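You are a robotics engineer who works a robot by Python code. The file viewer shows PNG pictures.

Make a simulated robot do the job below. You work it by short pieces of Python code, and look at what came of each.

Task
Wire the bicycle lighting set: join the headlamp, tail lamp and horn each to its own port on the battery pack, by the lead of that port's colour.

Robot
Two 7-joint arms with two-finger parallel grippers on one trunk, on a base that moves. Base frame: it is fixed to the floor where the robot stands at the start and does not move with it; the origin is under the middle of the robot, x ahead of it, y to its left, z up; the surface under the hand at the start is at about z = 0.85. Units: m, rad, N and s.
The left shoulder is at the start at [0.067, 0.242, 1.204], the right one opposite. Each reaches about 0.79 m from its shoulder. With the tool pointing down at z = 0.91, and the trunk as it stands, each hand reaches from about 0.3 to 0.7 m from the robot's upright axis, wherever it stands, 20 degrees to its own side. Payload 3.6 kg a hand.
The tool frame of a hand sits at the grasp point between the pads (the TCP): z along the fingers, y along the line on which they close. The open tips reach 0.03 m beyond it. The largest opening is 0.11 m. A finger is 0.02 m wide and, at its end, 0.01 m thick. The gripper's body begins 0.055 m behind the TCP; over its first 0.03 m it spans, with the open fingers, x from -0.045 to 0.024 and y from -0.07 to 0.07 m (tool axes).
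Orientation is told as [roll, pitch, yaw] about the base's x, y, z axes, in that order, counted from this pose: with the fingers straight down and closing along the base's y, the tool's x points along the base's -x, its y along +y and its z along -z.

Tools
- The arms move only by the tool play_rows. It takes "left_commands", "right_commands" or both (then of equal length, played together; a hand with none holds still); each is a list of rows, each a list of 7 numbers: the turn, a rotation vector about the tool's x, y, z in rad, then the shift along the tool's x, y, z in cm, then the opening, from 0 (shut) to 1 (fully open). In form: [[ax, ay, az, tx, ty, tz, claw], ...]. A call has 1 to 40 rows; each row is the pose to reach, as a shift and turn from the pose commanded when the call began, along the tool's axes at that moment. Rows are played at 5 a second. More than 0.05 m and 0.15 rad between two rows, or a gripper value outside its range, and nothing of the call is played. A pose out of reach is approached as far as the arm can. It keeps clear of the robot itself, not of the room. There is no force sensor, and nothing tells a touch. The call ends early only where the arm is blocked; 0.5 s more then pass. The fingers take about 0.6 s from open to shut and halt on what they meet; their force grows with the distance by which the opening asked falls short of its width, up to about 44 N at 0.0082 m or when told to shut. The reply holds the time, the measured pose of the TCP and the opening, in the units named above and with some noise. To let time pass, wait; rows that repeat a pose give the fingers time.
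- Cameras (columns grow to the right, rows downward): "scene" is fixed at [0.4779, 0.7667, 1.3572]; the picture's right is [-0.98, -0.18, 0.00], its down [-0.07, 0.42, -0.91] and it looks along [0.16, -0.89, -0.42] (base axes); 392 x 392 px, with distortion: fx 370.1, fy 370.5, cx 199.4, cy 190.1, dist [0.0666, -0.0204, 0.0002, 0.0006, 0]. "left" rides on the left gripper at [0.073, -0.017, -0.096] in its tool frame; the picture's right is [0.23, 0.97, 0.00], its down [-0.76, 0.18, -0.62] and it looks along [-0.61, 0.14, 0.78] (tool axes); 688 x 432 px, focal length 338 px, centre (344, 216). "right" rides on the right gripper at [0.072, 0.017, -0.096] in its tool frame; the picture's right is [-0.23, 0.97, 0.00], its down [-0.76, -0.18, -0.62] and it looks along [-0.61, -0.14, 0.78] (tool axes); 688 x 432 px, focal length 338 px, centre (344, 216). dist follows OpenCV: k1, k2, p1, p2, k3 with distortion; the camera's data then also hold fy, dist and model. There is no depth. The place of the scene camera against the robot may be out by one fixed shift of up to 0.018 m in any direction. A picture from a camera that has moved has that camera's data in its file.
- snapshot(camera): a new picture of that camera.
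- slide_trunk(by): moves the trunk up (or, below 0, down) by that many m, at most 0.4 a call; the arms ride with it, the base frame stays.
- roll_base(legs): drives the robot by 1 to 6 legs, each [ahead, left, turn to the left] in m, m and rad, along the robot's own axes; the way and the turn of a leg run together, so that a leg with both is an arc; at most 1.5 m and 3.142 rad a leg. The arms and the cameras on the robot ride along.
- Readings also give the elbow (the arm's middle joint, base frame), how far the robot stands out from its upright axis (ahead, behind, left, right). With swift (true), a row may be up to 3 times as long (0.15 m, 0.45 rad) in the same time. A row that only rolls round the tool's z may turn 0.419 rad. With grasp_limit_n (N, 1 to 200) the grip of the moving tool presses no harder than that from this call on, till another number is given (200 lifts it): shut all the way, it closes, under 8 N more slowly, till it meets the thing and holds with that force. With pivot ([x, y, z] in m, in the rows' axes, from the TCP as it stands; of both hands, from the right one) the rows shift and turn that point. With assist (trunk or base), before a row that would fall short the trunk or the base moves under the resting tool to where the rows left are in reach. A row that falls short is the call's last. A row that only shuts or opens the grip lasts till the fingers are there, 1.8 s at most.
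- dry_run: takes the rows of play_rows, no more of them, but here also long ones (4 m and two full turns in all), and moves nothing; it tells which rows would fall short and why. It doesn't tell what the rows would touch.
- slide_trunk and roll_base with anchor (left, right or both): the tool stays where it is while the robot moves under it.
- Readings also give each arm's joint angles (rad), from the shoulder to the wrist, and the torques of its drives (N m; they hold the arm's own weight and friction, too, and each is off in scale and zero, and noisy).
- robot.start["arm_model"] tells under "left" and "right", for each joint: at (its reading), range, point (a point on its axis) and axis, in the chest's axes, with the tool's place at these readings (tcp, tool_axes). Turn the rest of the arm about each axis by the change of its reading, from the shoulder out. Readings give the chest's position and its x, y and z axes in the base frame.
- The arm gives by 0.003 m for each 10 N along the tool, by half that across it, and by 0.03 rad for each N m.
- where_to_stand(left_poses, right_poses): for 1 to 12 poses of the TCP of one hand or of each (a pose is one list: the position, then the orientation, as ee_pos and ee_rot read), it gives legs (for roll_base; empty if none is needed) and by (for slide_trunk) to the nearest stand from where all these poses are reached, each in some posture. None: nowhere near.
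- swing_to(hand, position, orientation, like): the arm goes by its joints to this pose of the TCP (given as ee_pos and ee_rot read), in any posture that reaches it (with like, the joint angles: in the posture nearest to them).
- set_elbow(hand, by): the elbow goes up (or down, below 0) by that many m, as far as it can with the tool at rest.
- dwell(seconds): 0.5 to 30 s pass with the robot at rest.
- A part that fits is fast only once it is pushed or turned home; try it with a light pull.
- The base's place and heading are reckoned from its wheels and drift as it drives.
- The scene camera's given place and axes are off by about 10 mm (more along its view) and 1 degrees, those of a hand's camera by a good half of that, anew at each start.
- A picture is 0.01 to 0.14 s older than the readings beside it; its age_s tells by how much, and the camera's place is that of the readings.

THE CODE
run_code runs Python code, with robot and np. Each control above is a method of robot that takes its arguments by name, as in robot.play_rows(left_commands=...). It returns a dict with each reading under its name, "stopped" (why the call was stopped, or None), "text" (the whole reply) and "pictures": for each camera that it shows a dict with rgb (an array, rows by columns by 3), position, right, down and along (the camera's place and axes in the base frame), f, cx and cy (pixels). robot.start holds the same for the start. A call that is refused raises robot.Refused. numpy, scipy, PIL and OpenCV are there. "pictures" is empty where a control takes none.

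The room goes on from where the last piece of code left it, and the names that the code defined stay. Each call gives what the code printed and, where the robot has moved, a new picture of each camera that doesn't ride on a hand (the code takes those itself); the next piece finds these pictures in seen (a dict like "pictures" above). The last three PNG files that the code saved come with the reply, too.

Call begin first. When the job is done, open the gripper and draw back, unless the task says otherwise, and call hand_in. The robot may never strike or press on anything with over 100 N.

Request:
begin()

```text
The code runs in /workdir/runs/start0.
time: 0.0
left_ee_pos: [0.4652, 0.0966, 1.2337]
left_ee_rot: [0.0, 0.0, -0.001]
left_width: 0.11
left_joint angles: [2.32, 0.4, -1.731, 1.504, 2.847, -2.098, 1.812]
left_joint torques: [12.36, -0.61, 6.29, -2.84, 0.24, 0.03, 0.14]
left_elbow: [0.314, 0.3334, 1.3735]
right_ee_pos: [0.4451, -0.2223, 1.1814]
right_ee_rot: [0.0, 0.0, 0.0]
right_width: 0.1098
right_joint angles: [2.19, 0.815, -1.662, 1.822, -1.936, 2.168, -2.873]
right_joint torques: [13.6, -1.95, 6.93, -1.19, -0.05, -0.07, 0.0]
right_elbow: [0.2753, -0.4486, 1.3131]
trunk travel left (down, up): [-0.319, 0.444]
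robot x, y, heading: [-0.0018, -0.0017, -0.007]
stands out: [0.521, 0.273, 0.405, 0.516]
chest position: [0.0481, -0.0004, 1.2066]
chest axes: [[0.9914, 0.0, -0.1311], [0.0, 1.0, 0.0001], [0.1311, -0.0001, 0.9914]]
at 0 s; pictures: scene
```

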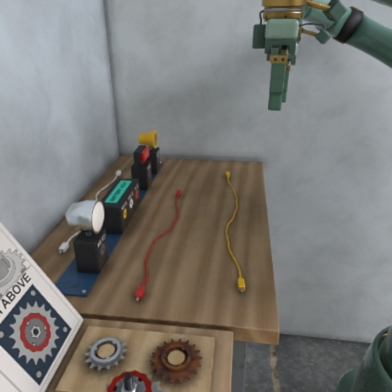

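```python
from PIL import Image
import json
def save(p,name,scale=1):
    im=Image.fromarray(np.asarray(p['rgb']).astype(np.uint8))
    if scale!=1: im=im.resize((int(im.width*scale),int(im.height*scale)),Image.LANCZOS)
    im.save(name)
print({k:v for k,v in robot.start.items() if k not in('pictures','text')})
r=robot.snapshot(camera='left'); print(r['text']); L=r['pictures']['left']; save(L,'l.png',1.5)
r=robot.snapshot(camera='right'); R=r['pictures']['right']; save(R,'r.png',1.5)
save(robot.start['pictures']['scene'],'s.png',3)
print({k:v for k,v in L.items() if k!='rgb'})
print({k:v for k,v in robot.start['pictures']['scene'].items() if k!='rgb'})
```

```text
{'stopped': None, 'time': 0.0, 'left_ee_pos': [0.4652, 0.0966, 1.2337], 'left_ee_rot': [0.0, 0.0, -0.001], 'left_width': 0.11, 'left_joint angles': [2.32, 0.4, -1.731, 1.504, 2.847, -2.098, 1.812], 'left_joint torques': [12.36, -0.61, 6.29, -2.84, 0.24, 0.03, 0.14], 'left_elbow': [0.314, 0.3334, 1.3735], 'right_ee_pos': [0.4451, -0.2223, 1.1814], 'right_ee_rot': [0.0, 0.0, 0.0], 'right_width': 0.1098, 'right_joint angles': [2.19, 0.815, -1.662, 1.822, -1.936, 2.168, -2.873], 'right_joint torques': [13.6, -1.95, 6.93, -1.19, -0.05, -0.07, 0.0], 'right_elbow': [0.2753, -0.4486, 1.3131], 'trunk travel left (down, up)': [-0.319, 0.444], 'robot x, y, heading': [-0.0018, -0.0017, -0.007], 'stands out': [0.521, 0.273, 0.405, 0.516], 'chest position': [0.0481, -0.0004, 1.2066], 'chest axes': [[0.9914, 0.0, -0.1311], [0.0, 1.0, 0.0001], [0.1311, -0.0001, 0.9914]], 'arm_model': {'left': {'at': [2.31972, 0.39933, -1.73189, 1.5043, 2.84611, -2.09754, 1.81095], 'range': [[-1.15192, 2.96706], [-0.40143, 2.56563], [-2.56563, 2.56563], [0.03491, 2.51327], [-2.86234, 2.86234], [-2.86234, 2.86234], [-3.00197, 3.00197]], 'point':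 [[0.0193, 0.1738, 0.0002], [0.0193, 0.2418, 0.0002], [0.0824, 0.2782, 0.0589], [0.2411, 0.3366, 0.2002], [0.3, 0.2684, 0.2353], [0.385, 0.0958, 0.2716], [0.3923, 0.0958, 0.2171]], 'axis': [[0.0, -1.0, 0.0001], [-0.6813, 0.0001, 0.732], [-0.6744, -0.3888, -0.6276], [0.6268, 0.1478, -0.7651], [-0.4342, 0.8815, -0.1854], [-0.8995, 0.2054, 0.3855], [-0.1311, 0.0002, 0.9914]], 'slides': [False, False, False, False, False, False, False], 'tcp': [0.41, 0.0958, 0.0832], 'tool_axes': [[-0.9914, -0.0008, -0.1311], [-0.0008, 1.0, -0.0003], [0.1311, -0.0002, -0.9914]]}, 'right': {'at': [2.18969, 0.81507, -1.66208, 1.82195, -1.93644, 2.16822, -2.87334], 'range': [[-1.15192, 2.96706], [-0.40143, 2.56563], [-2.56563, 2.56563], [0.03491, 2.51327], [-2.86234, 2.86234], [-2.86234, 2.86234], [-3.00197, 3.00197]], 'point': [[0.0193, -0.1736, 0.0002], [0.0193, -0.2416, 0.0002], [0.0716, -0.3097, 0.0375], [0.2123, -0.4488, 0.1346], [0.2773, -0.3867, 0.1702], [0.3721, -0.2218, 0.2165], [0.3793, -0.2218, 0.162]], 'axis': [[0.0, -1.0, 0.0001], [0.5806, -0.0001, -0.8142], [0.5584, -0.7277, 0.3983], [-0.5243, 0.0625, 0.8493], [0.484, 0.8424, 0.2368], [-0.1622, 0.8348, -0.5261], [0.1308, -0.0002, -0.9914]], 'slides': [False, False, False, False, False, False, False], 'tcp': [0.397, -0.2218, 0.0282], 'tool_axes': [[-0.9914, -0.0001, -0.1308], [-0.0001, 1.0, -0.0003], [0.1308, -0.0002, -0.9914]]}}}
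taken
{'position': array([0.3935, 0.0776, 1.3302]), 'right': array([-2.287e-01,  9.735e-01,  9.000e-04]), 'down': array([0.7617, 0.1784, 0.6228]), 'along': array([ 0.6061,  0.1432, -0.7824]), 'f': 337.9, 'cx': 344.0, 'cy': 216.0, 'age_s': 0.074}
{'position': array([0.4779, 0.7667, 1.3572]), 'right': array([-0.9844, -0.1762,  0.    ]), 'down': array([-0.0746,  0.4169, -0.9059]), 'along': array([ 0.1596, -0.8917, -0.4235]), 'f': 370.1, 'cx': 199.4, 'cy': 190.1, 'fy': 370.5, 'dist': array([ 0.0666, -0.0204,  0.0002,  0.0006,  0.    ]), 'model': 'radial', 'age_s': 0.091}
at 0 s; pictures: l.png, r.png, s.png
```

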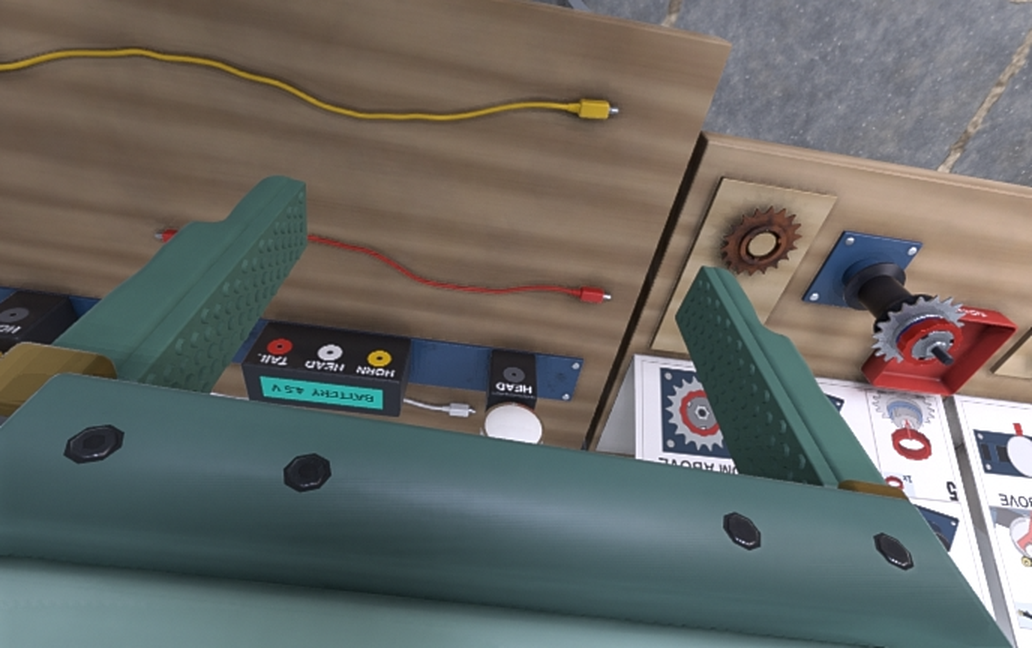

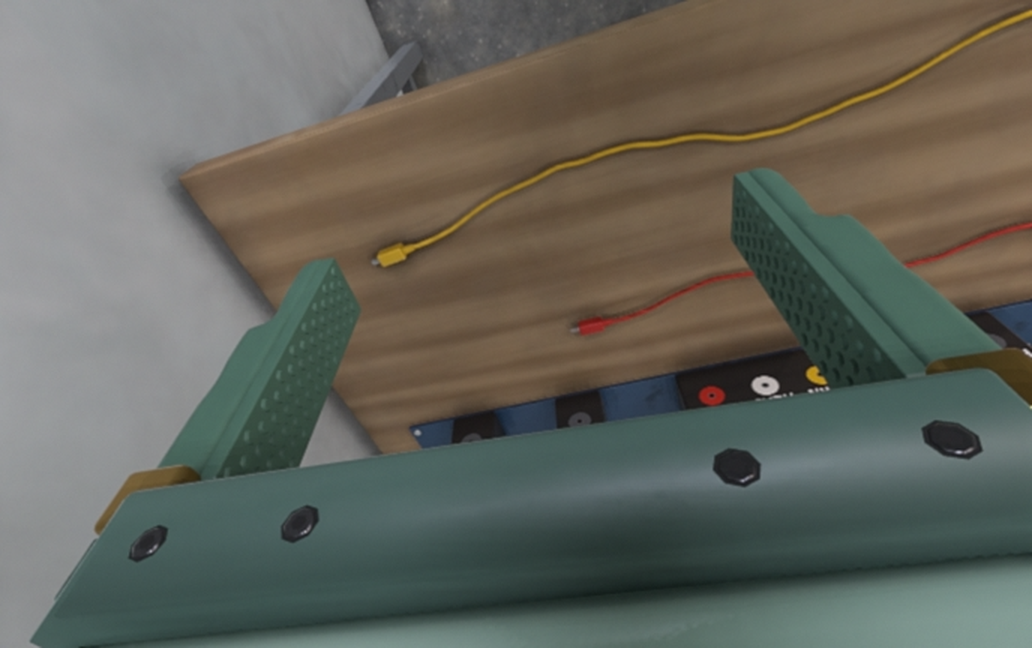

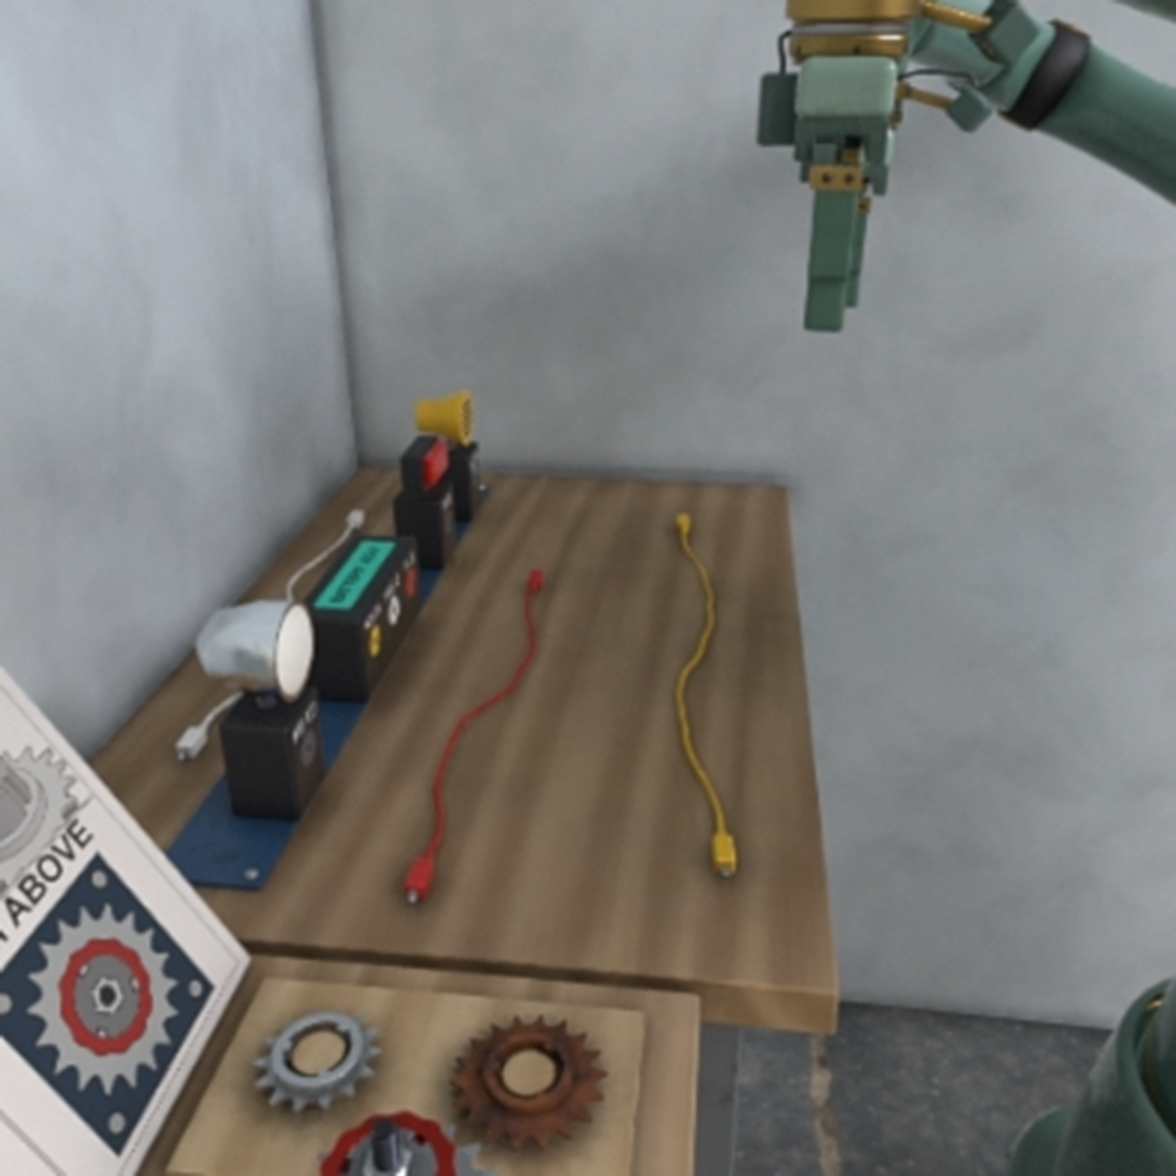

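```python
import cv2
from scipy.spatial.transform import Rotation as Rot
R0=np.diag([-1.,1,-1])
def rpy2R(rpy): return Rot.from_euler('xyz',rpy).as_matrix()@R0
def R2rpy(R): return Rot.from_matrix(R@R0).as_euler('xyz')
def ray(p,u,v):
    if 'dist' in p:
        K=np.array([[p['f'],0,p['cx']],[0,p['fy'],p['cy']],[0,0,1]])
        x,y=cv2.undistortPoints(np.array([[[u,v]]],float),K,np.array(p['dist']))[0,0]
    else:
        x=(u-p['cx'])/p['f'];y=(v-p['cy'])/p['f']
    d=np.array(p['right'])*x+np.array(p['down'])*y+np.array(p['along'])
    return np.array(p['position']),d/np.linalg.norm(d)
def onplane(p,u,v,val=0.85,ax=2):
    o,d=ray(p,u,v); return o+d*(val-o[ax])/d[ax]
def proj(p,X):
    X=np.array(X)-p['position']; z=X@p['along']
    return np.array([p['cx']+p['f']*(X@p['right'])/z,p['cy']+p['f']*(X@p['down'])/z])
def tri(obs):
    A=np.zeros((3,3));b=np.zeros(3);rs=[]
    for p,u,v in obs:
        o,d=ray(p,u,v);M=np.eye(3)-np.outer(d,d);A+=M;b+=M@o;rs.append((o,M))
    X=np.linalg.solve(A,b)
    return X,[float(np.linalg.norm(M@(X-o))) for o,M in rs]
np.set_printoptions(precision=4,suppress=True)
S=robot.start['pictures']['scene']
for n,(u,v) in dict(yL=(595,109),rL=(593,295),rR=(165,235),tail=(279,346),head=(329,352),horn=(379,358),HL=(513,374),wL=(458,410),corner=(730,42)).items(): print(n,onplane(L,u/1.5,v/1.5))
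for n,(u,v) in dict(yR=(392,255),rR=(591,326),tail=(711,395),head=(765,385),TL=(580,420),corner=(181,178)).items(): print(n,onplane(R,u/1.5,v/1.5))
print(tri([(L,279/1.5,346/1.5),(R,711/1.5,395/1.5),(S,411/3,580/3)]))
print(tri([(L,329/1.5,352/1.5),(R,765/1.5,385/1.5),(S,394/3,609/3)]))
print(tri([(L,595/1.5,109/1.5),(S,724/3,850/3)]))
print(tri([(R,392/1.5,255/1.5),(S,683/3,521/3)]))
for n,(u,v) in dict(wR=(356,518),wL=(191,742),c=(360,468),c2=(790,487),c3=(835,990)).items(): print(n,onplane(S,u/3,v/3))
```

```text
yL [0.507  0.1782 0.85  ]
rL [0.7034 0.2425 0.85  ]
rR [ 0.7329 -0.225   0.85  ]
tail [ 0.8675 -0.1157  0.85  ]
head [ 0.8636 -0.0547  0.85  ]
horn [0.8595 0.0076 0.85  ]
HL [0.8481 0.1809 0.85  ]
wL [0.9338 0.1216 0.85  ]
corner [0.43   0.2712 0.85  ]
yR [ 0.5938 -0.3795  0.85  ]
rR [ 0.7258 -0.203   0.85  ]
tail [ 0.8657 -0.0758  0.85  ]
head [ 0.8626 -0.0132  0.85  ]
TL [ 0.8752 -0.2376  0.85  ]
corner [ 0.4787 -0.5305  0.85  ]
(array([ 0.7997, -0.0924,  0.9178]), [0.004008696549346709, 0.008285236436516269, 0.007928336036042642])
(array([ 0.7971, -0.0391,  0.9168]), [0.003074876342840598, 0.00741879822243791, 0.006819145337991283])
(array([0.5001, 0.1723, 0.8784]), [0.00015288553996638363, 0.00015288553996620923])
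(array([ 0.5816, -0.3671,  0.884 ]), [0.004792066636419351, 0.004792066636419544])
wR [ 0.9801 -0.3954  0.85  ]
wL [0.9344 0.0774 0.85  ]
c [ 1.0396 -0.5629  0.85  ]
c2 [ 0.4716 -0.5923  0.85  ]
c3 [0.4275 0.2517 0.85  ]
at 0 s; pictures: none, as the robot has not moved
```

```python
from scipy.spatial.transform import Slerp
ST={'last':robot.start}
def upd(r):
    if 'left_ee_pos' in r: ST['last']=r
    return r
def pose(h):
    r=ST['last']; return np.array(r[h+'_ee_pos'],float),rpy2R(r[h+'_ee_rot'])
GR={'left':1.0,'right':1.0}
CMD={h:pose(h) for h in GR}
def sync(h): CMD[h]=pose(h)
def mkrows(h,wps,step=0.03,astep=0.12,grip=None,hold=0):
    p0,Ra=CMD[h]; rows=[];pp,Rp=p0,Ra
    g=GR[h] if grip is None else grip
    for p,Rm in wps:
        p=np.array(p,float)
        if Rm is None: Rm=Rp
        dr=Rot.from_matrix(Rp.T@Rm).as_rotvec()
        n=max(1,int(np.ceil(max(np.linalg.norm(p-pp)/step,np.linalg.norm(dr)/astep)-1e-6)))
        for i in range(1,n+1):
            t=i/n; pi=pp+(p-pp)*t; Ri=Rp@Rot.from_rotvec(dr*t).as_matrix()
            rows.append((pi,Ri))
        pp,Rp=p,Rm
    rows+= [rows[-1]]*hold
    return rows,g
def rel(h,rows,g):
    p0,Ra=CMD[h]
    return [[*map(float,Rot.from_matrix(Ra.T@Ri).as_rotvec()),*map(float,100*Ra.T@(pi-p0)),float(g)] for pi,Ri in rows]
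def show(h):
    r=ST['last']; print(h,'pos',r[h+'_ee_pos'],'rot',r[h+'_ee_rot'],'w',r[h+'_width'],'err mm',np.round(1000*(pose(h)[0]-CMD[h][0]),1),'t',r['time'])
def go(h,wps,step=0.03,astep=0.12,grip=None,hold=0,quiet=False,**kw):
    rows,g=mkrows(h,wps,step,astep,grip,hold); GR[h]=g
    while rows:
        ch,rows=rows[:40],rows[40:]
        r=upd(robot.play_rows(**{h+'_commands':rel(h,ch,g)},**kw))
        CMD[h]=ch[-1]
        if r['stopped'] or np.linalg.norm(pose(h)[0]-CMD[h][0])>0.012:
            print('STOPPED',r['stopped']); print(r['text']); show(h); sync(h); return r
    if not quiet: show(h)
    return r
def dry(h,wps):
    rows,g=mkrows(h,wps,0.1,0.4)
    r=robot.dry_run(**{h+'_commands':rel(h,rows[:40],g)}); print(r['text']); return r
def O(pitch=0,yaw=0,roll=0): return rpy2R(np.radians([roll,pitch,yaw]))
def snap(c):
    r=robot.snapshot(camera=c); return r['pictures'][c]
r=go('left',[((0.56,0.10,1.10),O(-35,0))]); print(r['text']); print(r['pictures'].keys())
r=go('right',[((0.56,-0.22,1.10),O(-35,0))])
L1=snap('left');R1=snap('right');save(L1,'l.png',2);save(R1,'r.png',2)
```

```text
left pos [0.5625, 0.098, 1.101] rot [0.002, -0.611, 0.004] w 0.11 err mm [ 2.5 -2.   1. ] t 1.9
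time: 1.9
left_ee_pos: [0.5625, 0.098, 1.101]
left_ee_rot: [0.002, -0.611, 0.004]
left_width: 0.11
left_joint angles: [1.963, 0.503, -1.723, 1.82, 1.669, -1.614, 1.869]
left_joint torques: [12.89, -0.59, 7.6, -1.14, -0.37, -0.1, 0.17]
left_elbow: [0.3466, 0.3656, 1.274]
right_ee_pos: [0.4449, -0.2223, 1.1816]
right_ee_rot: [0.0, 0.001, 0.0]
right_width: 0.1098
right_joint angles: [2.19, 0.815, -1.662, 1.822, -1.936, 2.168, -2.873]
right_joint torques: [13.12, -1.96, 6.9, -1.19, -0.05, -0.12, 0.01]
right_elbow: [0.2753, -0.4486, 1.3131]
left joints allow a turn about the tool's z of: [4.887, -1.047]
trunk travel left (down, up): [-0.319, 0.444]
robot x, y, heading: [-0.0018, -0.0017, -0.007]
stands out: [0.587, 0.273, 0.429, 0.516]
chest position: [0.0478, -0.0005, 1.2066]
chest axes: [[0.9914, 0.0, -0.1309], [0.0, 1.0, 0.0001], [0.1309, -0.0001, 0.9914]]
dict_keys([])
right pos [0.5608, -0.2186, 1.1007] rot [0.003, -0.612, -0.004] w 0.1098 err mm [0.8 1.4 0.7] t 3.7
at 4 s; pictures: scene, l.png, r.png
```

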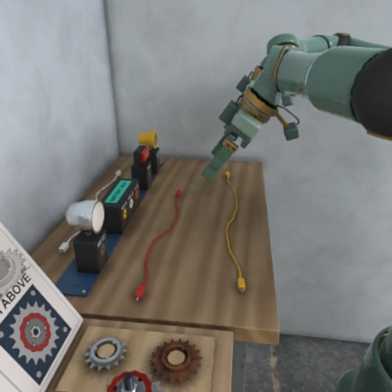

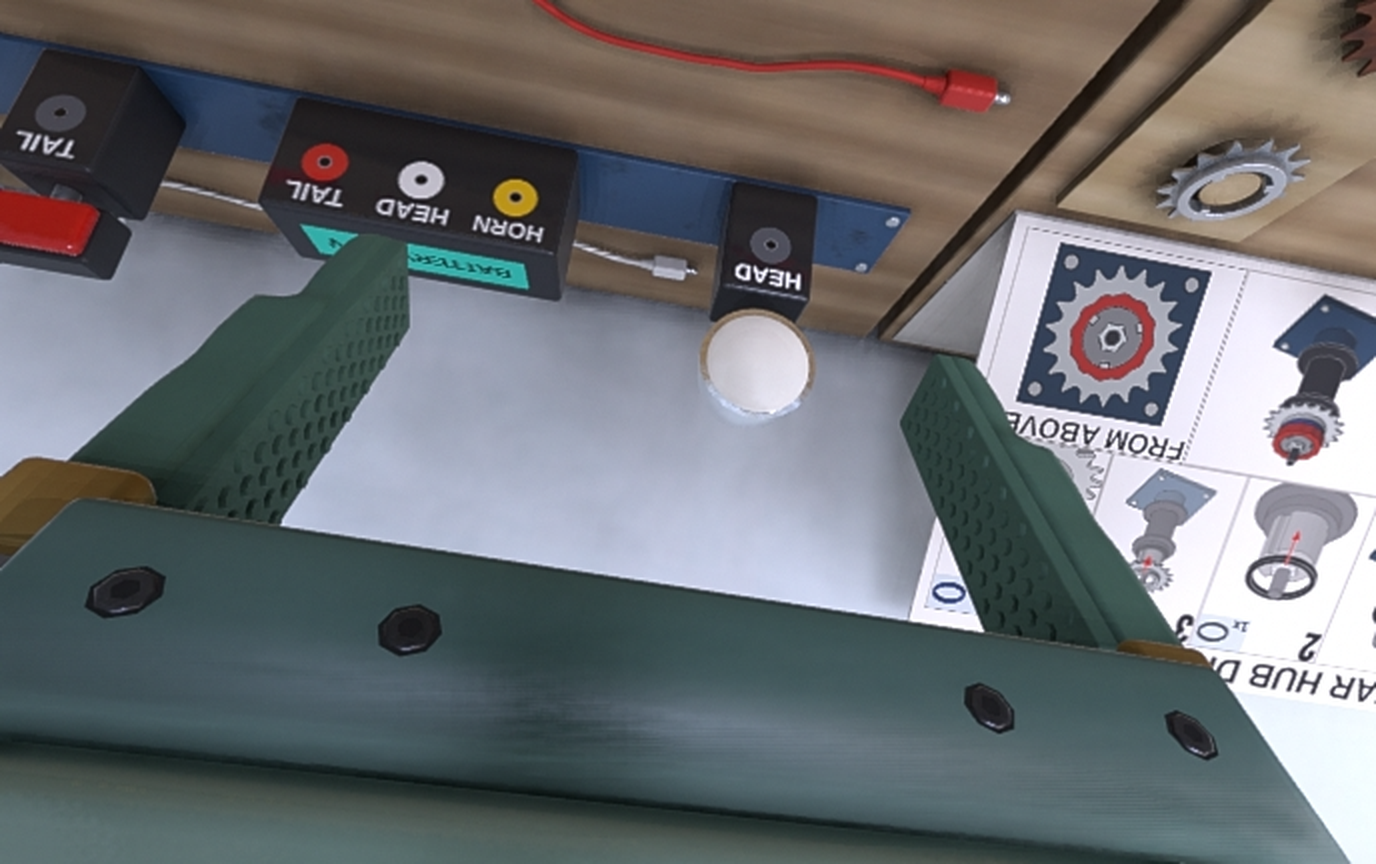

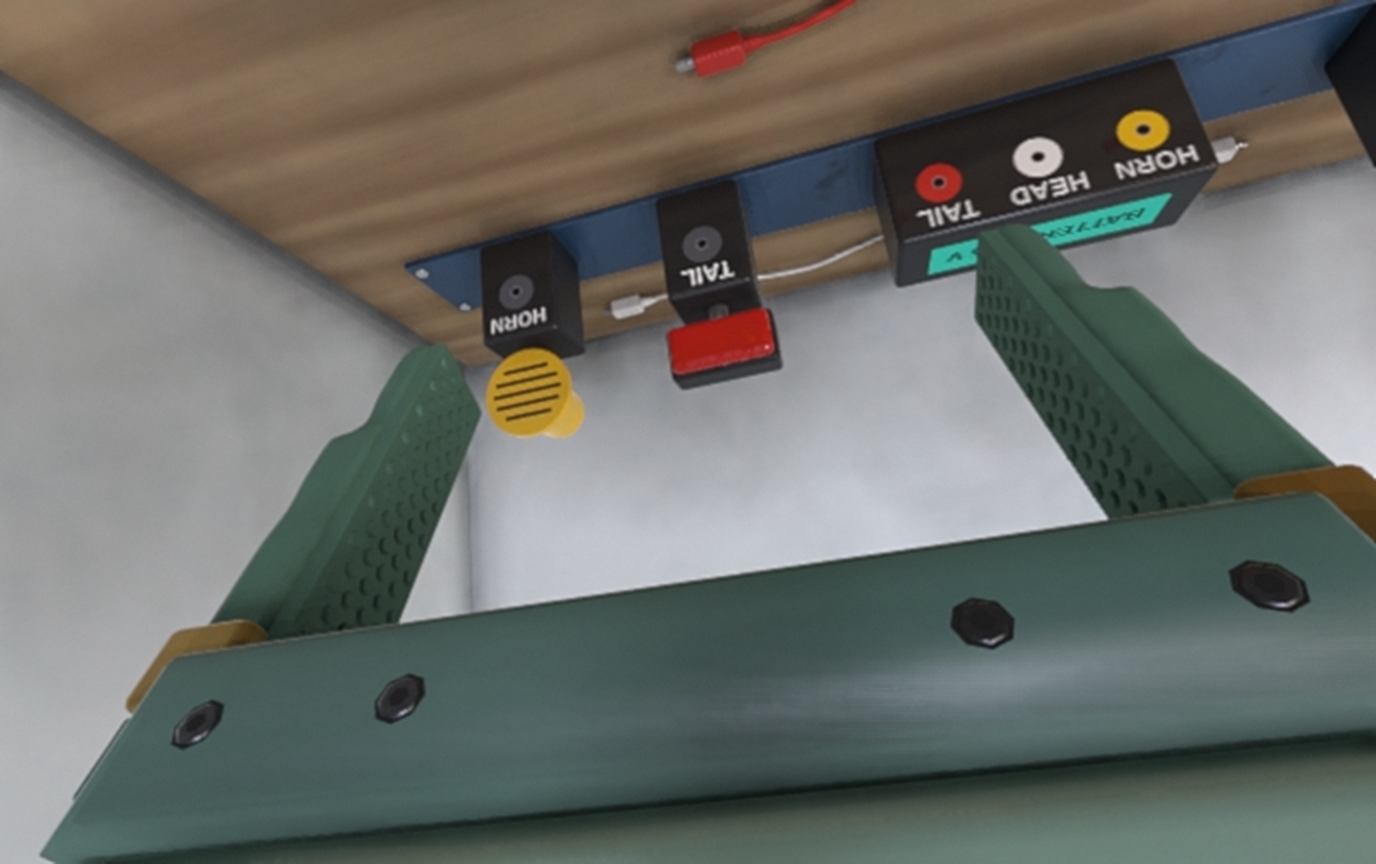

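```python
r=robot.snapshot(camera='left'); print(r.keys())
S1=seen['scene']
def T(*obs):
    X,e=tri([(p,u/s,v/s) for p,s,u,v in obs]); return X,np.round(np.array(e)*1000,1)
print('btail',T((L1,2,324,162),(R1,2,939,182),(L,1.5,279,346),(R,1.5,711,395)))
print('bhead',T((L1,2,421,180),(R1,2,1038,156),(L,1.5,329,352),(R,1.5,765,385)))
print('bhorn',T((L1,2,515,197),(R1,2,1143,130),(L,1.5,379,358)))
print('tail',T((L1,2,60,112),(R1,2,702,244),(R,1.5,580,420)))
print('head',T((L1,2,770,244),(L,1.5,513,374),(S,3,308,748)))
print('horn',T((R1,2,516,291),(L,1.5,11,315)))
print('redL',T((L1,2,968,91),(L,1.5,593,295),(S,3,420,876)))
print('redR',T((R1,2,718,54),(R,1.5,591,326),(S,3,536,581)))
print('whiteL',T((L1,2,670,267),(L,1.5,458,410),(S,3,191,742)))
print('whiteR',T((R1,2,627,306),(S,3,356,518)))
print('plate corner L',T((L1,2,909,208),(L,1.5,583,359),(S,3,263,886)))
print('plate corner R',T((R1,2,406,265),(R,1.5,409,426)))
print('table corner L',T((L,1.5,730,42),(S,3,835,990)))
print('table corner R',T((R,1.5,181,178),(S,3,790,487)))
print('headlamp',T((L1,2,757,362),(S,3,294,650)))
print('hornbell',T((R1,2,529,392),(S,3,467,417)))
for z in (0.85,0.87):
  print(z,'wallR',onplane(R1,0,75/2,z),onplane(R1,400/2,325/2,z),onplane(R1,465/2,365/2,z),'back',onplane(L1,870/2,338/2,z),onplane(R1,1370/2,160/2,z))
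```

```text
dict_keys(['stopped', 'text', 'taken', 'pictures'])
btail (array([ 0.807 , -0.0909,  0.9054]), array([2.6, 3.6, 4.3, 3.5]))
bhead (array([ 0.8031, -0.0369,  0.9058]), array([2.3, 3.6, 4.5, 3. ]))
bhorn (array([0.8006, 0.0173, 0.9065]), array([0.7, 3.8, 3.2]))
tail (array([ 0.8158, -0.2326,  0.9038]), array([4.2, 1.8, 2.6]))
head (array([0.7863, 0.1664, 0.9153]), array([5.1, 0.4, 5.2]))
horn (array([ 0.8327, -0.3659,  0.8997]), array([4.7, 4.7]))
redL (array([0.6867, 0.2317, 0.8748]), array([4.6, 2.1, 4.1]))
redR (array([ 0.7092, -0.2027,  0.8744]), array([4.8, 2.7, 7.3]))
whiteL (array([0.9047, 0.1197, 0.8754]), array([5.9, 0.5, 5.5]))
whiteR (array([ 0.9413, -0.314 ,  0.8758]), array([10.1, 10.1]))
plate corner L (array([0.7839, 0.2527, 0.8697]), array([5.4, 1.8, 4.7]))
plate corner R (array([ 0.846 , -0.4563,  0.8435]), array([1.8, 1.8]))
table corner L (array([0.4289, 0.2656, 0.8638]), array([0., 0.]))
table corner R (array([ 0.4714, -0.5065,  0.8818]), array([0.6, 0.6]))
headlamp (array([0.788 , 0.1662, 0.9911]), array([5.9, 5.9]))
hornbell (array([ 0.8211, -0.3559,  0.9857]), array([10.2, 10.2]))
0.85 wallR [ 0.6341 -0.5223  0.85  ] [ 0.9173 -0.5054  0.85  ] [ 1.0154 -0.4987  0.85  ] back [0.9839 0.3226 0.85  ] [0.9891 0.2813 0.85  ]
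0.87 wallR [ 0.6208 -0.4998  0.87  ] [ 0.8843 -0.4841  0.87  ] [ 0.9755 -0.4779  0.87  ] back [0.9467 0.3059 0.87  ] [0.951  0.2475 0.87  ]
at 4 s; pictures: none, as the robot has not moved
```

```python
r=ST['last']; print(r['right_elbow'],r['stands out'],r['right_joint angles'])
dry('left',[((0.42,0.16,1.15),O(30,0))])
r=go('left',[((0.42,0.16,1.15),O(30,0))]); print(r['stands out'])
L2=snap('left'); save(L2,'l.png',2)
```

```text
[0.2885, -0.4579, 1.2451] [0.587, 0.273, 0.429, 0.524] [1.899, 0.859, -1.649, 1.937, -2.435, 1.564, -2.457]
left hand would fall short: row 3 (row 3: joint 5 at its end (1 is at the shoulder); short by 0.038 m and 0.262 rad; another posture of the arm reaches the last pose; with assist the robot looks for a place from which the rows are in reach)
STOPPED None
time: 5.9
left_ee_pos: [0.4522, 0.1453, 1.1386]
left_ee_rot: [-0.004, 0.248, -0.001]
left_width: 0.11
left_joint angles: [2.072, 0.553, -1.695, 1.609, 2.866, -2.178, 1.834]
left_joint torques: [13.32, -1.42, 6.64, -1.56, 0.48, 0.05, 0.11]
left_elbow: [0.3287, 0.3828, 1.2941]
left hand out of reach, approached as far as the arm can: row 8 (row 8: joint 5 at its end (1 is at the shoulder); short by 0.007 m and 0.052 rad)
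right_ee_pos: [0.5598, -0.2205, 1.1009]
right_ee_rot: [0.003, -0.612, -0.004]
right_width: 0.1098
right_joint angles: [1.909, 0.862, -1.646, 1.943, -2.431, 1.571, -2.461]
right_joint torques: [13.99, -0.63, 7.85, 0.08, -0.56, -0.44, 0.0]
right_elbow: [0.2876, -0.4601, 1.2454]
left joints allow a turn about the tool's z of: [4.887, -1.222]
trunk travel left (down, up): [-0.319, 0.444]
robot x, y, heading: [-0.0018, -0.0017, -0.007]
stands out: [0.585, 0.273, 0.448, 0.525]
chest position: [0.0477, -0.0004, 1.203]
chest axes: [[0.991, 0.0, -0.1336], [0.0, 1.0, 0.0002], [0.1336, -0.0002, 0.991]]
left pos [0.4522, 0.1453, 1.1386] rot [-0.004, 0.248, -0.001] w 0.11 err mm [ 32.2 -14.7 -11.4] t 5.9
[0.585, 0.273, 0.448, 0.525]
at 6 s; pictures: scene, l.png
```

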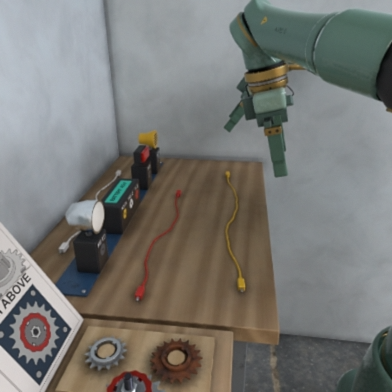

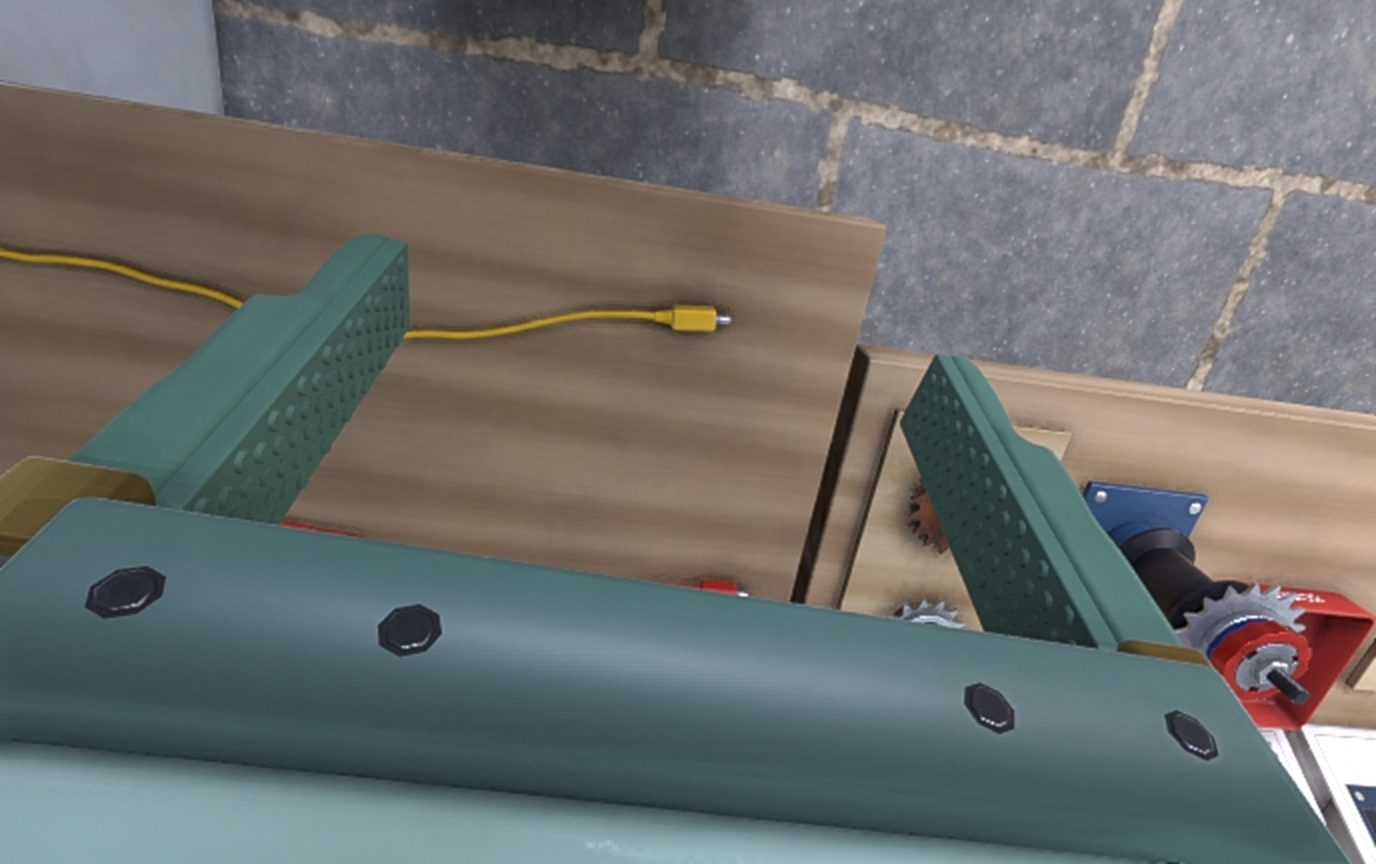

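```python
print('wall floor',onplane(L2,110,55,0),onplane(L2,109,5,0))
print('edge',onplane(L2,0,42,0.865),onplane(L2,442,112,0.865))
print('yL',T((L2,2,694,318),(L,1.5,595,109),(S,3,724,850)))
AM=robot.start['arm_model']
def fk(h,q,all=False):
    m=AM[h]; Rm=np.eye(3);t=np.zeros(3);pts=[];axs=[]
    for i in range(7):
        a=np.array(m['axis'][i]);a=a/np.linalg.norm(a);p=np.array(m['point'][i])
        pts.append(Rm@p+t);axs.append(Rm@a)
        Ri=Rot.from_rotvec(a*(q[i]-m['at'][i])).as_matrix()
        t=t+Rm@(p-Ri@p);Rm=Rm@Ri
    P=Rm@np.array(m['tcp'])+t; A=Rm@np.array(m['tool_axes']).T
    return (P,A,np.array(pts),np.array(axs)) if all else (P,A)
def chest():
    r=ST['last']; return np.array(r['chest position']),np.array(r['chest axes']).T
r=ST['last'];c,C=chest()
for h in GR:
    P,A,pts,axs=fk(h,r[h+'_joint angles'],True); print(c+C@P,R2rpy(C@A),r[h+'_ee_pos'],r[h+'_ee_rot'],c+C@pts[3],r[h+'_elbow'])
def P7(p,Rm): return [*map(float,p),*map(float,R2rpy(Rm))]
ins=[P7((0.77,y,0.92),O(-30,5)) for y in (0.166,0.017,-0.09,-0.233)]
print(robot.where_to_stand(left_poses=ins)['text'])
print(robot.where_to_stand(left_poses=[P7((0.905,0.12,0.89),O(0,90))])['text'])
print(robot.where_to_stand(left_poses=[P7((0.81,-0.366,0.92),O(-30,5))])['text'])
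print(robot.where_to_stand(right_poses=[P7((0.81,-0.366,0.92),O(-30,5))])['text'])
```

```text
wall floor [ 0.5406 -0.5495  0.    ] [ 0.3976 -0.5447  0.    ]
edge [ 0.4579 -0.1798  0.865 ] [0.4279 0.2666 0.865 ]
yL (array([0.4996, 0.1726, 0.8784]), array([1.3, 0.8, 0.5]))
[0.4515 0.1457 1.1401] [-0.0033  0.2466 -0.0015] [0.4522, 0.1453, 1.1386] [-0.004, 0.248, -0.001] [0.3301 0.3806 1.2982] [0.3287, 0.3828, 1.2941]
[ 0.5584 -0.22    1.1009] [ 0.0023 -0.6117 -0.0031] [0.5598, -0.2205, 1.1009] [0.003, -0.612, -0.004] [ 0.2878 -0.46    1.2442] [0.2876, -0.4601, 1.2454]
legs: [[0.225, -0.225, 0.0]]
by: 0.0
legs: [[0.375, -0.075, 0.0]]
by: 0.0
legs: [[0.3, -0.225, 0.0], [0.0, 0.0, -0.262]]
by: 0.0
legs: [[0.15, 0.0, 0.0]]
by: -0.1
at 6 s; pictures: scene
```

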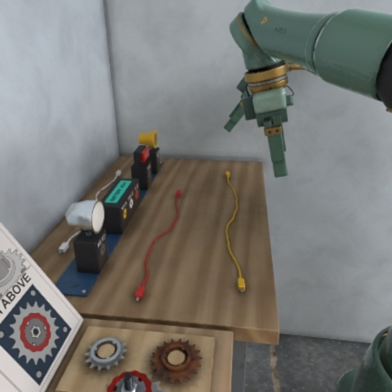

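```python
wp=[((0.47,0.16,1.17),O(0,0)),((0.45,0.18,1.17),O(0,-70)),((0.42,0.2,1.17),O(0,-140))]
dry('left',wp)
```

```text
every row is in reach
at 6 s; pictures: scene
```

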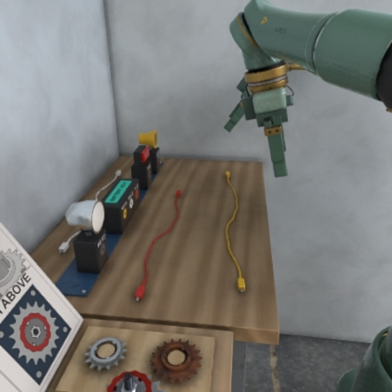

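```python
go('left',wp[:2]); L3=snap('left'); save(L3,'l3.png',1.5)
r=go('left',wp[2:]); L4=snap('left'); save(L4,'l4.png',1.5); print(r['stands out'],r['left_joint angles'])
```

```text
left pos [0.4515, 0.1787, 1.1702] rot [-0.002, 0.005, -1.215] w 0.11 err mm [ 1.5 -1.3  0.2] t 9.8
left pos [0.4209, 0.2, 1.1702] rot [-0.004, -0.002, -2.443] w 0.11 err mm [0.9 0.  0.2] t 12.4
[0.585, 0.273, 0.512, 0.525] [1.97, 0.796, -1.393, 1.932, 2.761, -2.346, -0.374]
at 12 s; pictures: scene, l3.png, l4.png
```

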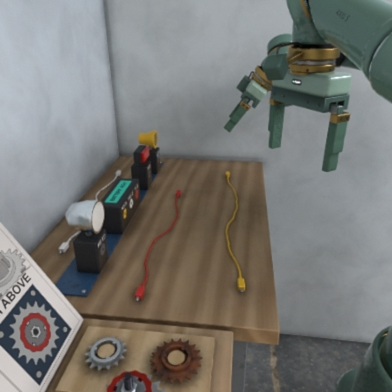

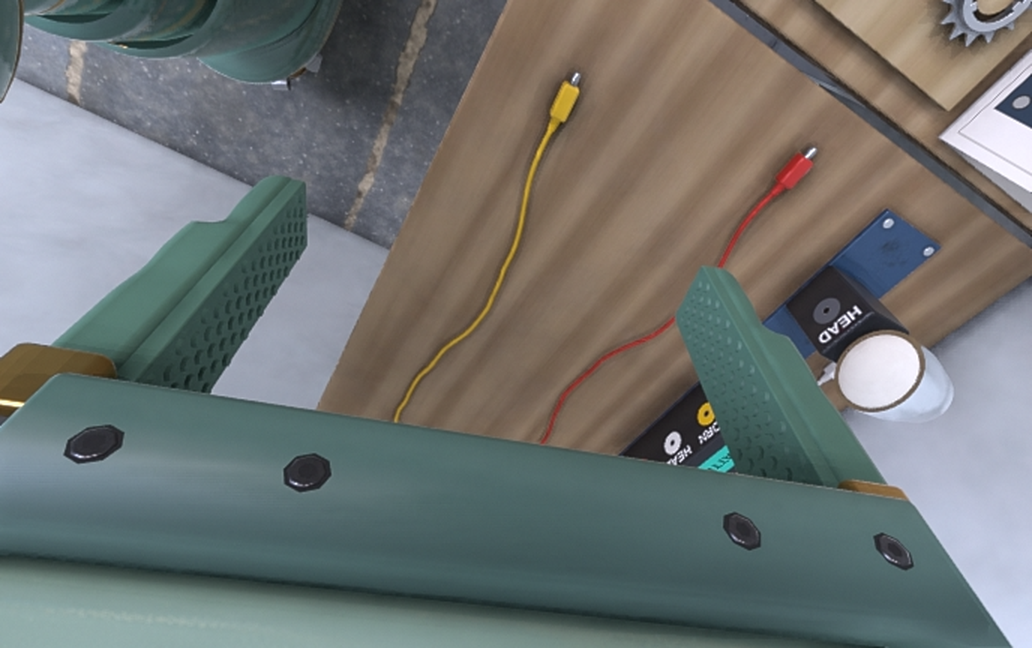

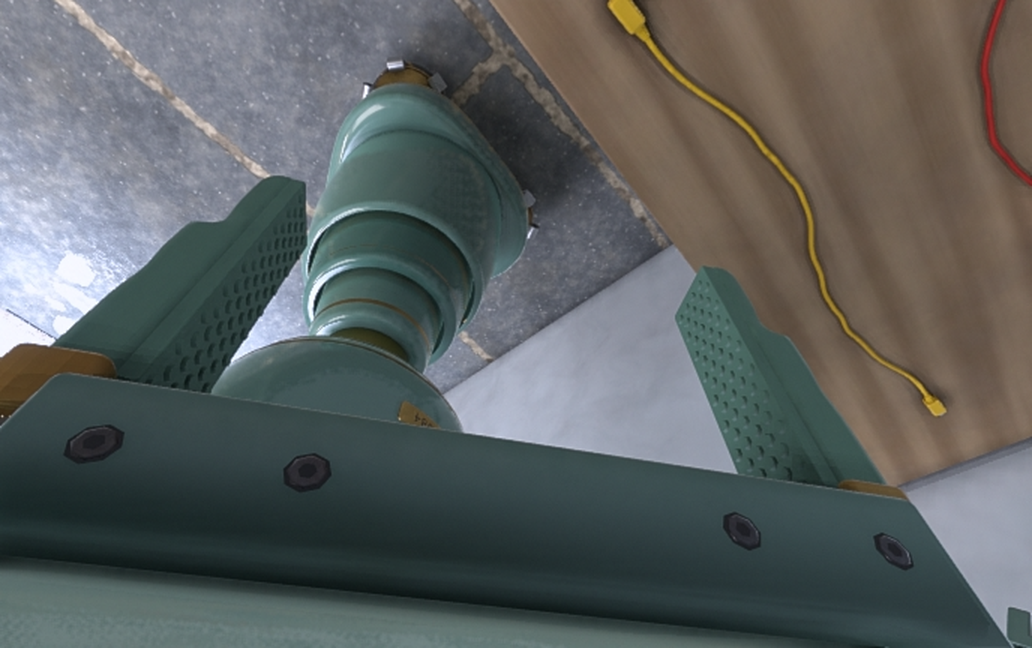

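```python
for uv in [(497,190),(499,240),(485,290),(470,320),(440,360),(455,415),(395,211),(375,270)]:
    print(uv,onplane(L4,uv[0]/1.5,uv[1]/1.5,0.0,1),onplane(L4,uv[0]/1.5,uv[1]/1.5,-0.06,1))
print('wheels',onplane(L4,395/1.5,62/1.5,0.06),onplane(L4,535/1.5,200/1.5,0.06),onplane(L3,320/1.5,62/1.5,0.06))
for uv in [(338,388),(350,372),(365,358),(378,335),(390,326)]:
    print('S',uv,onplane(S1,*uv,0.0,1),onplane(S1,*uv,0.08,1))
print('wall',onplane(L4,672/1.5,245/1.5,0),onplane(L4,445/1.5,393/1.5,0),onplane(L3,20/1.5,78/1.5,0),onplane(L3,388/1.5,248/1.5,0))
print('table R end',onplane(L4,895/1.5,486/1.5,0.868),onplane(L4,1030/1.5,436/1.5,0.868))
print('yL',T((L2,2,694,318),(L,1.5,595,109),(L3,1.5,565,101),(L4,1.5,627,14)))
print('rL',T((L1,2,968,91),(L,1.5,593,295),(L3,1.5,794,171)))
print('head',T((L1,2,770,244),(L,1.5,513,374),(L3,1.5,826,310)))
print('yR',T((L4,1.5,934,405),(R,1.5,392,255)))
```

```text
(497, 190) [0.2282 0.     0.4644] [ 0.1732 -0.06    0.2792]
(499, 240) [0.2397 0.     0.6465] [ 0.1873 -0.06    0.5034]
(485, 290) [0.222  0.     0.7526] [ 0.1656 -0.06    0.6339]
(470, 320) [0.2025 0.     0.7976] [ 0.1415 -0.06    0.6893]
(440, 360) [0.1624 0.     0.8409] [ 0.0922 -0.06    0.7426]
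(455, 415) [0.1981 0.     0.9416] [ 0.1361 -0.06    0.8666]
(395, 211) [-0.0977  0.      0.142 ] [-0.228  -0.06   -0.1177]
(375, 270) [-0.0758  0.      0.4268] [-0.201  -0.06    0.2329]
wheels [0.111  0.2296 0.06  ] [ 0.1692 -0.2098  0.06  ] [ 0.1894 -0.1899  0.06  ]
S (338, 388) [0.2299 0.     0.4274] [0.2558 0.08   0.5244]
S (350, 372) [0.2088 0.     0.4936] [0.2369 0.08   0.5837]
S (365, 358) [0.1811 0.     0.551 ] [0.212  0.08   0.6351]
S (378, 335) [0.1645 0.     0.6332] [0.1972 0.08   0.7088]
S (390, 326) [0.1435 0.     0.6668] [0.1784 0.08   0.7389]
wall [ 0.3872 -0.5755  0.    ] [-0.5315 -0.6433  0.    ] [-0.3864 -0.6259  0.    ] [ 0.5088 -0.5678  0.    ]
table R end [ 0.5177 -0.5144  0.868 ] [ 0.6715 -0.4994  0.868 ]
yL (array([0.4996, 0.175 , 0.869 ]), array([1.4, 3. , 0.5, 4.5]))
rL (array([0.6893, 0.2346, 0.8666]), array([1.2, 3.2, 2.1]))
head (array([0.7919, 0.1687, 0.9062]), array([0.9, 2.3, 1.8]))
yR (array([ 0.5882, -0.3741,  0.8648]), array([1.8, 1.8]))
at 12 s; pictures: none, as the robot has not moved
```

```python
def ik(h,p,Rm,q0,c,C,it=60,ns=0.0):
    lim=np.array(AM[h]['range']); q=np.array(q0,float)
    pt=C.T@(np.array(p)-c); Rt=C.T@Rm
    for k in range(it):
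        P,A,pts,axs=fk(h,q,True)
        e=np.r_[pt-P,0.3*Rot.from_matrix(Rt@A.T).as_rotvec()]
        if np.linalg.norm(e)<2e-4: break
        J=np.vstack([np.cross(axs,P-pts).T,0.3*axs.T])
        dq=J.T@np.linalg.solve(J@J.T+1e-4*np.eye(6),e)
        m=np.abs(dq).max()
        if m>0.4: dq*=0.4/m
        q=np.clip(q+dq,lim[:,0],lim[:,1])
    return q,np.linalg.norm(e),c+C@pts[3]
def sols(h,p,Rm,c,C,n=30,seed=0):
    rg=np.random.default_rng(seed);lim=np.array(AM[h]['range']);out=[]
    for i in range(n):
        q0=np.array(AM[h]['at']); q0[:4]+=rg.normal(0,0.25,4); q0[4:]=rg.uniform(lim[4:,0],lim[4:,1])
        q,e,el=ik(h,p,Rm,q0,c,C)
        if e<1e-3: out.append((min((q-lim[:,0]).min(),(lim[:,1]-q).min()),q,el))
    out.sort(key=lambda x:-x[0]); res=[]
    for o in out:
        if all(np.abs(o[1][4:]-x[1][4:]).max()>1.2 for x in res): res.append(o)
    return res
c,C=chest(); c2=c+np.array([0.18,0.03,0])
tests={'redL':((0.689,0.225,0.885),O(-30,85)),'redR':((0.71,-0.193,0.885),O(-30,-85)),'yelL':((0.5,0.165,0.885),O(-30,100)),'yelR':((0.585,-0.364,0.885),O(-30,-75)),
'pHEAD':((0.765,0.166,0.925),O(-30,5)),'bHORN':((0.775,0.017,0.925),O(-30,5)),'bTAIL':((0.785,-0.09,0.925),O(-30,5)),'pTAIL':((0.795,-0.233,0.925),O(-30,5)),'pHORN':((0.805,-0.366,0.925),O(-30,5))}
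for k,(p,Rm) in tests.items():
    for h in GR:
        for m,q,el in sols(h,p,Rm,c2,C,16): print(k,h,round(m,2),np.round(q,2),np.round(el,2))
```

```text
redL left 0.27 [ 1.82  0.24 -2.29  1.48 -2.1   1.64 -0.92] [0.55 0.32 1.22]
redL left 0.05 [ 0.61 -0.35 -0.05  1.48  0.1  -2.49  2.33] [0.41 0.16 0.96]
redL left 0.0 [ 1.07  0.35 -1.14  1.48  1.89 -2.86 -2.65] [0.5  0.35 1.04]
redL left 0.0 [ 0.64 -0.16 -0.27  1.48  1.25  2.86 -2.91] [0.42 0.21 0.95]
redL right 0.15 [ 1.39 -0.25 -1.64  0.81 -1.84  1.05  2.36] [ 0.53 -0.11  1.11]
redL right 0.14 [ 1.26 -0.26 -1.36  0.81  1.63 -1.21 -0.19] [ 0.51 -0.1   1.08]
redL right 0.0 [ 1.71 -0.4  -2.4   0.81  2.83 -0.67 -0.61] [ 0.53 -0.07  1.19]
redR right 0.49 [ 1.68  0.37 -2.07  1.41 -2.37  1.82 -1.12] [ 0.55 -0.3   1.19]
redR right 0.18 [ 0.68 -0.22 -0.09  1.41  0.29 -2.53  2.41] [ 0.43 -0.14  0.96]
redR right 0.08 [ 1.13  0.4  -1.19  1.41  1.72 -2.6  -2.92] [ 0.5  -0.31  1.05]
redR right 0.0 [ 0.72 -0.02 -0.35  1.41  1.46  2.86 -2.83] [ 0.44 -0.19  0.96]
yelL left 0.48 [ 1.67  0.25 -2.09  2.01 -2.26  1.95 -0.25] [0.55 0.33 1.18]
yelL left 0.25 [ 1.89  0.1  -2.31  2.01  2.14 -1.57 -2.3 ] [0.56 0.28 1.25]
yelL right 0.52 [ 1.16  0.11 -1.55  1.79  1.46 -1.32  0.26] [ 0.51 -0.22  1.04]
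yelL right 0.31 [ 1.19  0.11 -1.58  1.79 -2.4   1.29  2.69] [ 0.52 -0.22  1.05]
yelL right 0.04 [ 2.09 -0.36 -2.47  1.79 -2.37  0.01 -1.98] [ 0.52 -0.08  1.29]
yelL right 0.04 [ 2.09 -0.36 -2.47  1.79 -0.01 -0.01  1.95] [ 0.52 -0.08  1.29]
yelL right 0.04 [ 2.1  -0.37 -2.47  1.79  2.67  0.01 -0.74] [ 0.52 -0.08  1.29]
yelR right 0.19 [ 1.88  1.02 -2.36  2.07 -2.67  1.66 -1.1 ] [ 0.43 -0.47  1.22]
yelR right 0.08 [ 0.24  0.37 -0.04  2.07  1.07 -2.78  2.48] [ 0.31 -0.32  0.92]
yelR right 0.0 [ 0.25  0.49 -0.12  2.07  1.86  2.82 -3.  ] [ 0.31 -0.35  0.93]
pHEAD left 0.89 [ 1.41  0.52 -1.54  1.63  1.26 -1.55  1.75] [0.52 0.4  1.13]
pHEAD left 0.43 [ 1.78  0.44 -2.06  1.63 -2.43  1.19 -1.93] [0.54 0.38 1.22]
pHEAD left 0.0 [ 0.9   0.32 -0.79  1.63  2.86  1.97 -2.95] [0.47 0.35 1.  ]
pHEAD right 0.09 [ 1.42 -0.31 -1.54  0.81 -2.75  1.46 -2.41] [ 0.52 -0.09  1.13]
pHEAD right 0.09 [ 1.47 -0.31 -1.64  0.81  1.32 -1.4   1.59] [ 0.53 -0.09  1.14]
pHEAD right 0.0 [ 1.14 -0.4  -0.95  0.81  2.86  1.64 -2.75] [ 0.49 -0.07  1.07]
bHORN left 0.46 [ 1.51  0.06 -1.68  1.25  1.35 -1.52  1.86] [0.55 0.26 1.14]
bHORN left 0.42 [ 1.68  0.02 -1.94  1.25 -2.41  1.33 -1.99] [0.56 0.25 1.19]
bHORN left 0.0 [ 1.09 -0.03 -1.02  1.25  2.86  1.89 -2.71] [0.51 0.24 1.04]
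bHORN right 0.6 [ 1.42  0.2  -1.54  1.38  1.26 -1.51  1.63] [ 0.55 -0.25  1.12]
bHORN right 0.44 [ 1.67  0.16 -1.91  1.38 -2.42  1.24 -2.13] [ 0.56 -0.24  1.19]
bHORN right 0.0 [ 0.99  0.04 -0.88  1.38  2.86  1.86 -2.96] [ 0.49 -0.2   1.02]
bTAIL left 0.01 [ 1.42 -0.39 -1.51  0.6  -2.77  1.46 -2.36] [0.51 0.13 1.13]
bTAIL left 0.01 [ 1.5  -0.39 -1.71  0.6   1.41 -1.39  1.65] [0.52 0.13 1.15]
bTAIL right 0.89 [ 1.48  0.49 -1.63  1.53  1.29 -1.35  1.5 ] [ 0.53 -0.33  1.14]
bTAIL right 0.47 [ 1.79  0.4  -2.09  1.53 -2.3   1.02 -2.1 ] [ 0.54 -0.31  1.22]
bTAIL right 0.11 [ 0.69 -0.29 -0.04  1.53  2.28  1.92  2.49] [ 0.43 -0.12  0.97]
pTAIL right 0.97 [ 1.27  0.78 -1.3   1.55  1.3  -1.31  1.1 ] [ 0.47 -0.41  1.11]
pTAIL right 0.4 [ 1.51  0.8  -1.65  1.55 -2.4   1.13 -2.6 ] [ 0.48 -0.41  1.16]
pTAIL right 0.22 [ 0.75 -0.18  0.3   1.55  2.35  1.96  2.14] [ 0.45 -0.16  0.97]
pHORN right 1.17 [ 1.26  0.95 -1.27  1.35  1.48 -1.12  0.65] [ 0.43 -0.45  1.13]
pHORN right 0.4 [ 0.89 -0.    0.57  1.34  2.43  1.91  1.89] [ 0.48 -0.23  1.  ]
pHORN right 0.15 [ 1.88  0.88 -2.28  1.34 -1.72  0.65 -2.86] [ 0.46 -0.44  1.23]
pHORN right 0.0 [ 1.01  0.86 -0.83  1.34 -2.52  1.33  3.  ] [ 0.43 -0.43  1.08]
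at 12 s; pictures: none, as the robot has not moved
```

```python
def swing(h,p,Rm,like=None):
    kw={} if like is None else {'like':[float(x) for x in like]}
    r=upd(robot.swing_to(hand=h,position=[float(x) for x in p],orientation=[float(x) for x in R2rpy(Rm)],**kw))
    CMD[h]=(np.array(p,float),Rm)
    if r['stopped']: print(r['text']); sync(h)
    show(h); print(r[h+'_joint angles'],r[h+'_elbow']); return r
go('left',[((0.45,0.18,1.2),O(0,-70)),((0.50,0.18,1.2),O(-25,0))])
swing('left',(0.50,0.18,1.18),O(-30,0),[1.9,0.5,-2.1,1.8,-2.4,1.3,-2.0])
go('right',[((0.50,-0.20,1.15),O(-30,0))])
r=upd(robot.roll_base(legs=[[0.19,0.02,0.0]])); print(r['text']); sync('left');sync('right')
```

```text
left pos [0.5009, 0.181, 1.2007] rot [0.003, -0.429, -0.001] w 0.11 err mm [0.9 1.  0.7] t 17.3
left pos [0.5012, 0.1794, 1.1792] rot [0.001, -0.526, 0.0] w 0.11 err mm [ 1.2 -0.6 -0.8] t 22.4
[2.409, 0.738, -1.957, 2.012, -2.004, 1.518, -2.337] [0.2655, 0.4331, 1.3588]
right pos [0.4978, -0.1997, 1.1491] rot [-0.002, -0.525, -0.001] w 0.1098 err mm [-2.2  0.3 -0.9] t 23.3
time: 26.3
left_ee_pos: [0.6906, 0.1965, 1.18]
left_ee_rot: [-0.001, -0.526, 0.0]
left_width: 0.11
left_joint angles: [2.409, 0.738, -1.958, 2.014, -2.004, 1.518, -2.337]
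left_joint torques: [10.34, -3.02, 6.56, -2.8, -0.24, -0.3, 0.16]
left_elbow: [0.4543, 0.45, 1.3627]
right_ee_pos: [0.6884, -0.181, 1.1497]
right_ee_rot: [-0.003, -0.522, -0.004]
right_width: 0.1098
right_joint angles: [2.047, 0.855, -1.611, 2.07, -2.311, 1.782, -2.468]
right_joint torques: [13.31, -0.59, 7.24, -0.59, -0.52, -0.4, 0.03]
right_elbow: [0.4667, -0.4369, 1.2822]
trunk travel left (down, up): [-0.321, 0.442]
robot x, y, heading: [0.1907, 0.0197, -0.003]
stands out: [0.523, 0.316, 0.503, 0.521]
chest position: [0.2375, 0.0193, 1.2087]
chest axes: [[0.9916, -0.0015, -0.129], [0.0015, 1.0, 0.0001], [0.129, -0.0003, 0.9916]]
at 26 s; pictures: scene
```

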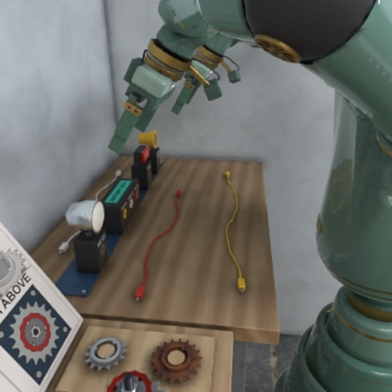

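```python
VIEWS={'left':[],'right':[]}
def view(h,p,Rm):
    r=go(h,[(p,Rm)],hold=3)
    pic=snap(h); pic['tcp']=pose(h); VIEWS[h].append(pic); return pic
vs=[((0.68,-0.16,1.03),O(-25,0)),((0.69,-0.07,0.98),O(-30,5)),((0.68,-0.02,1.0),O(-20,-25)),((0.70,-0.12,1.05),O(-8,-10)),((0.69,-0.17,0.99),O(-25,15)),((0.70,-0.26,0.98),O(-30,0)),((0.70,-0.24,1.02),O(-20,-30))]
dry('right',vs)
```

```text
every row is in reach
at 26 s; pictures: scene
```

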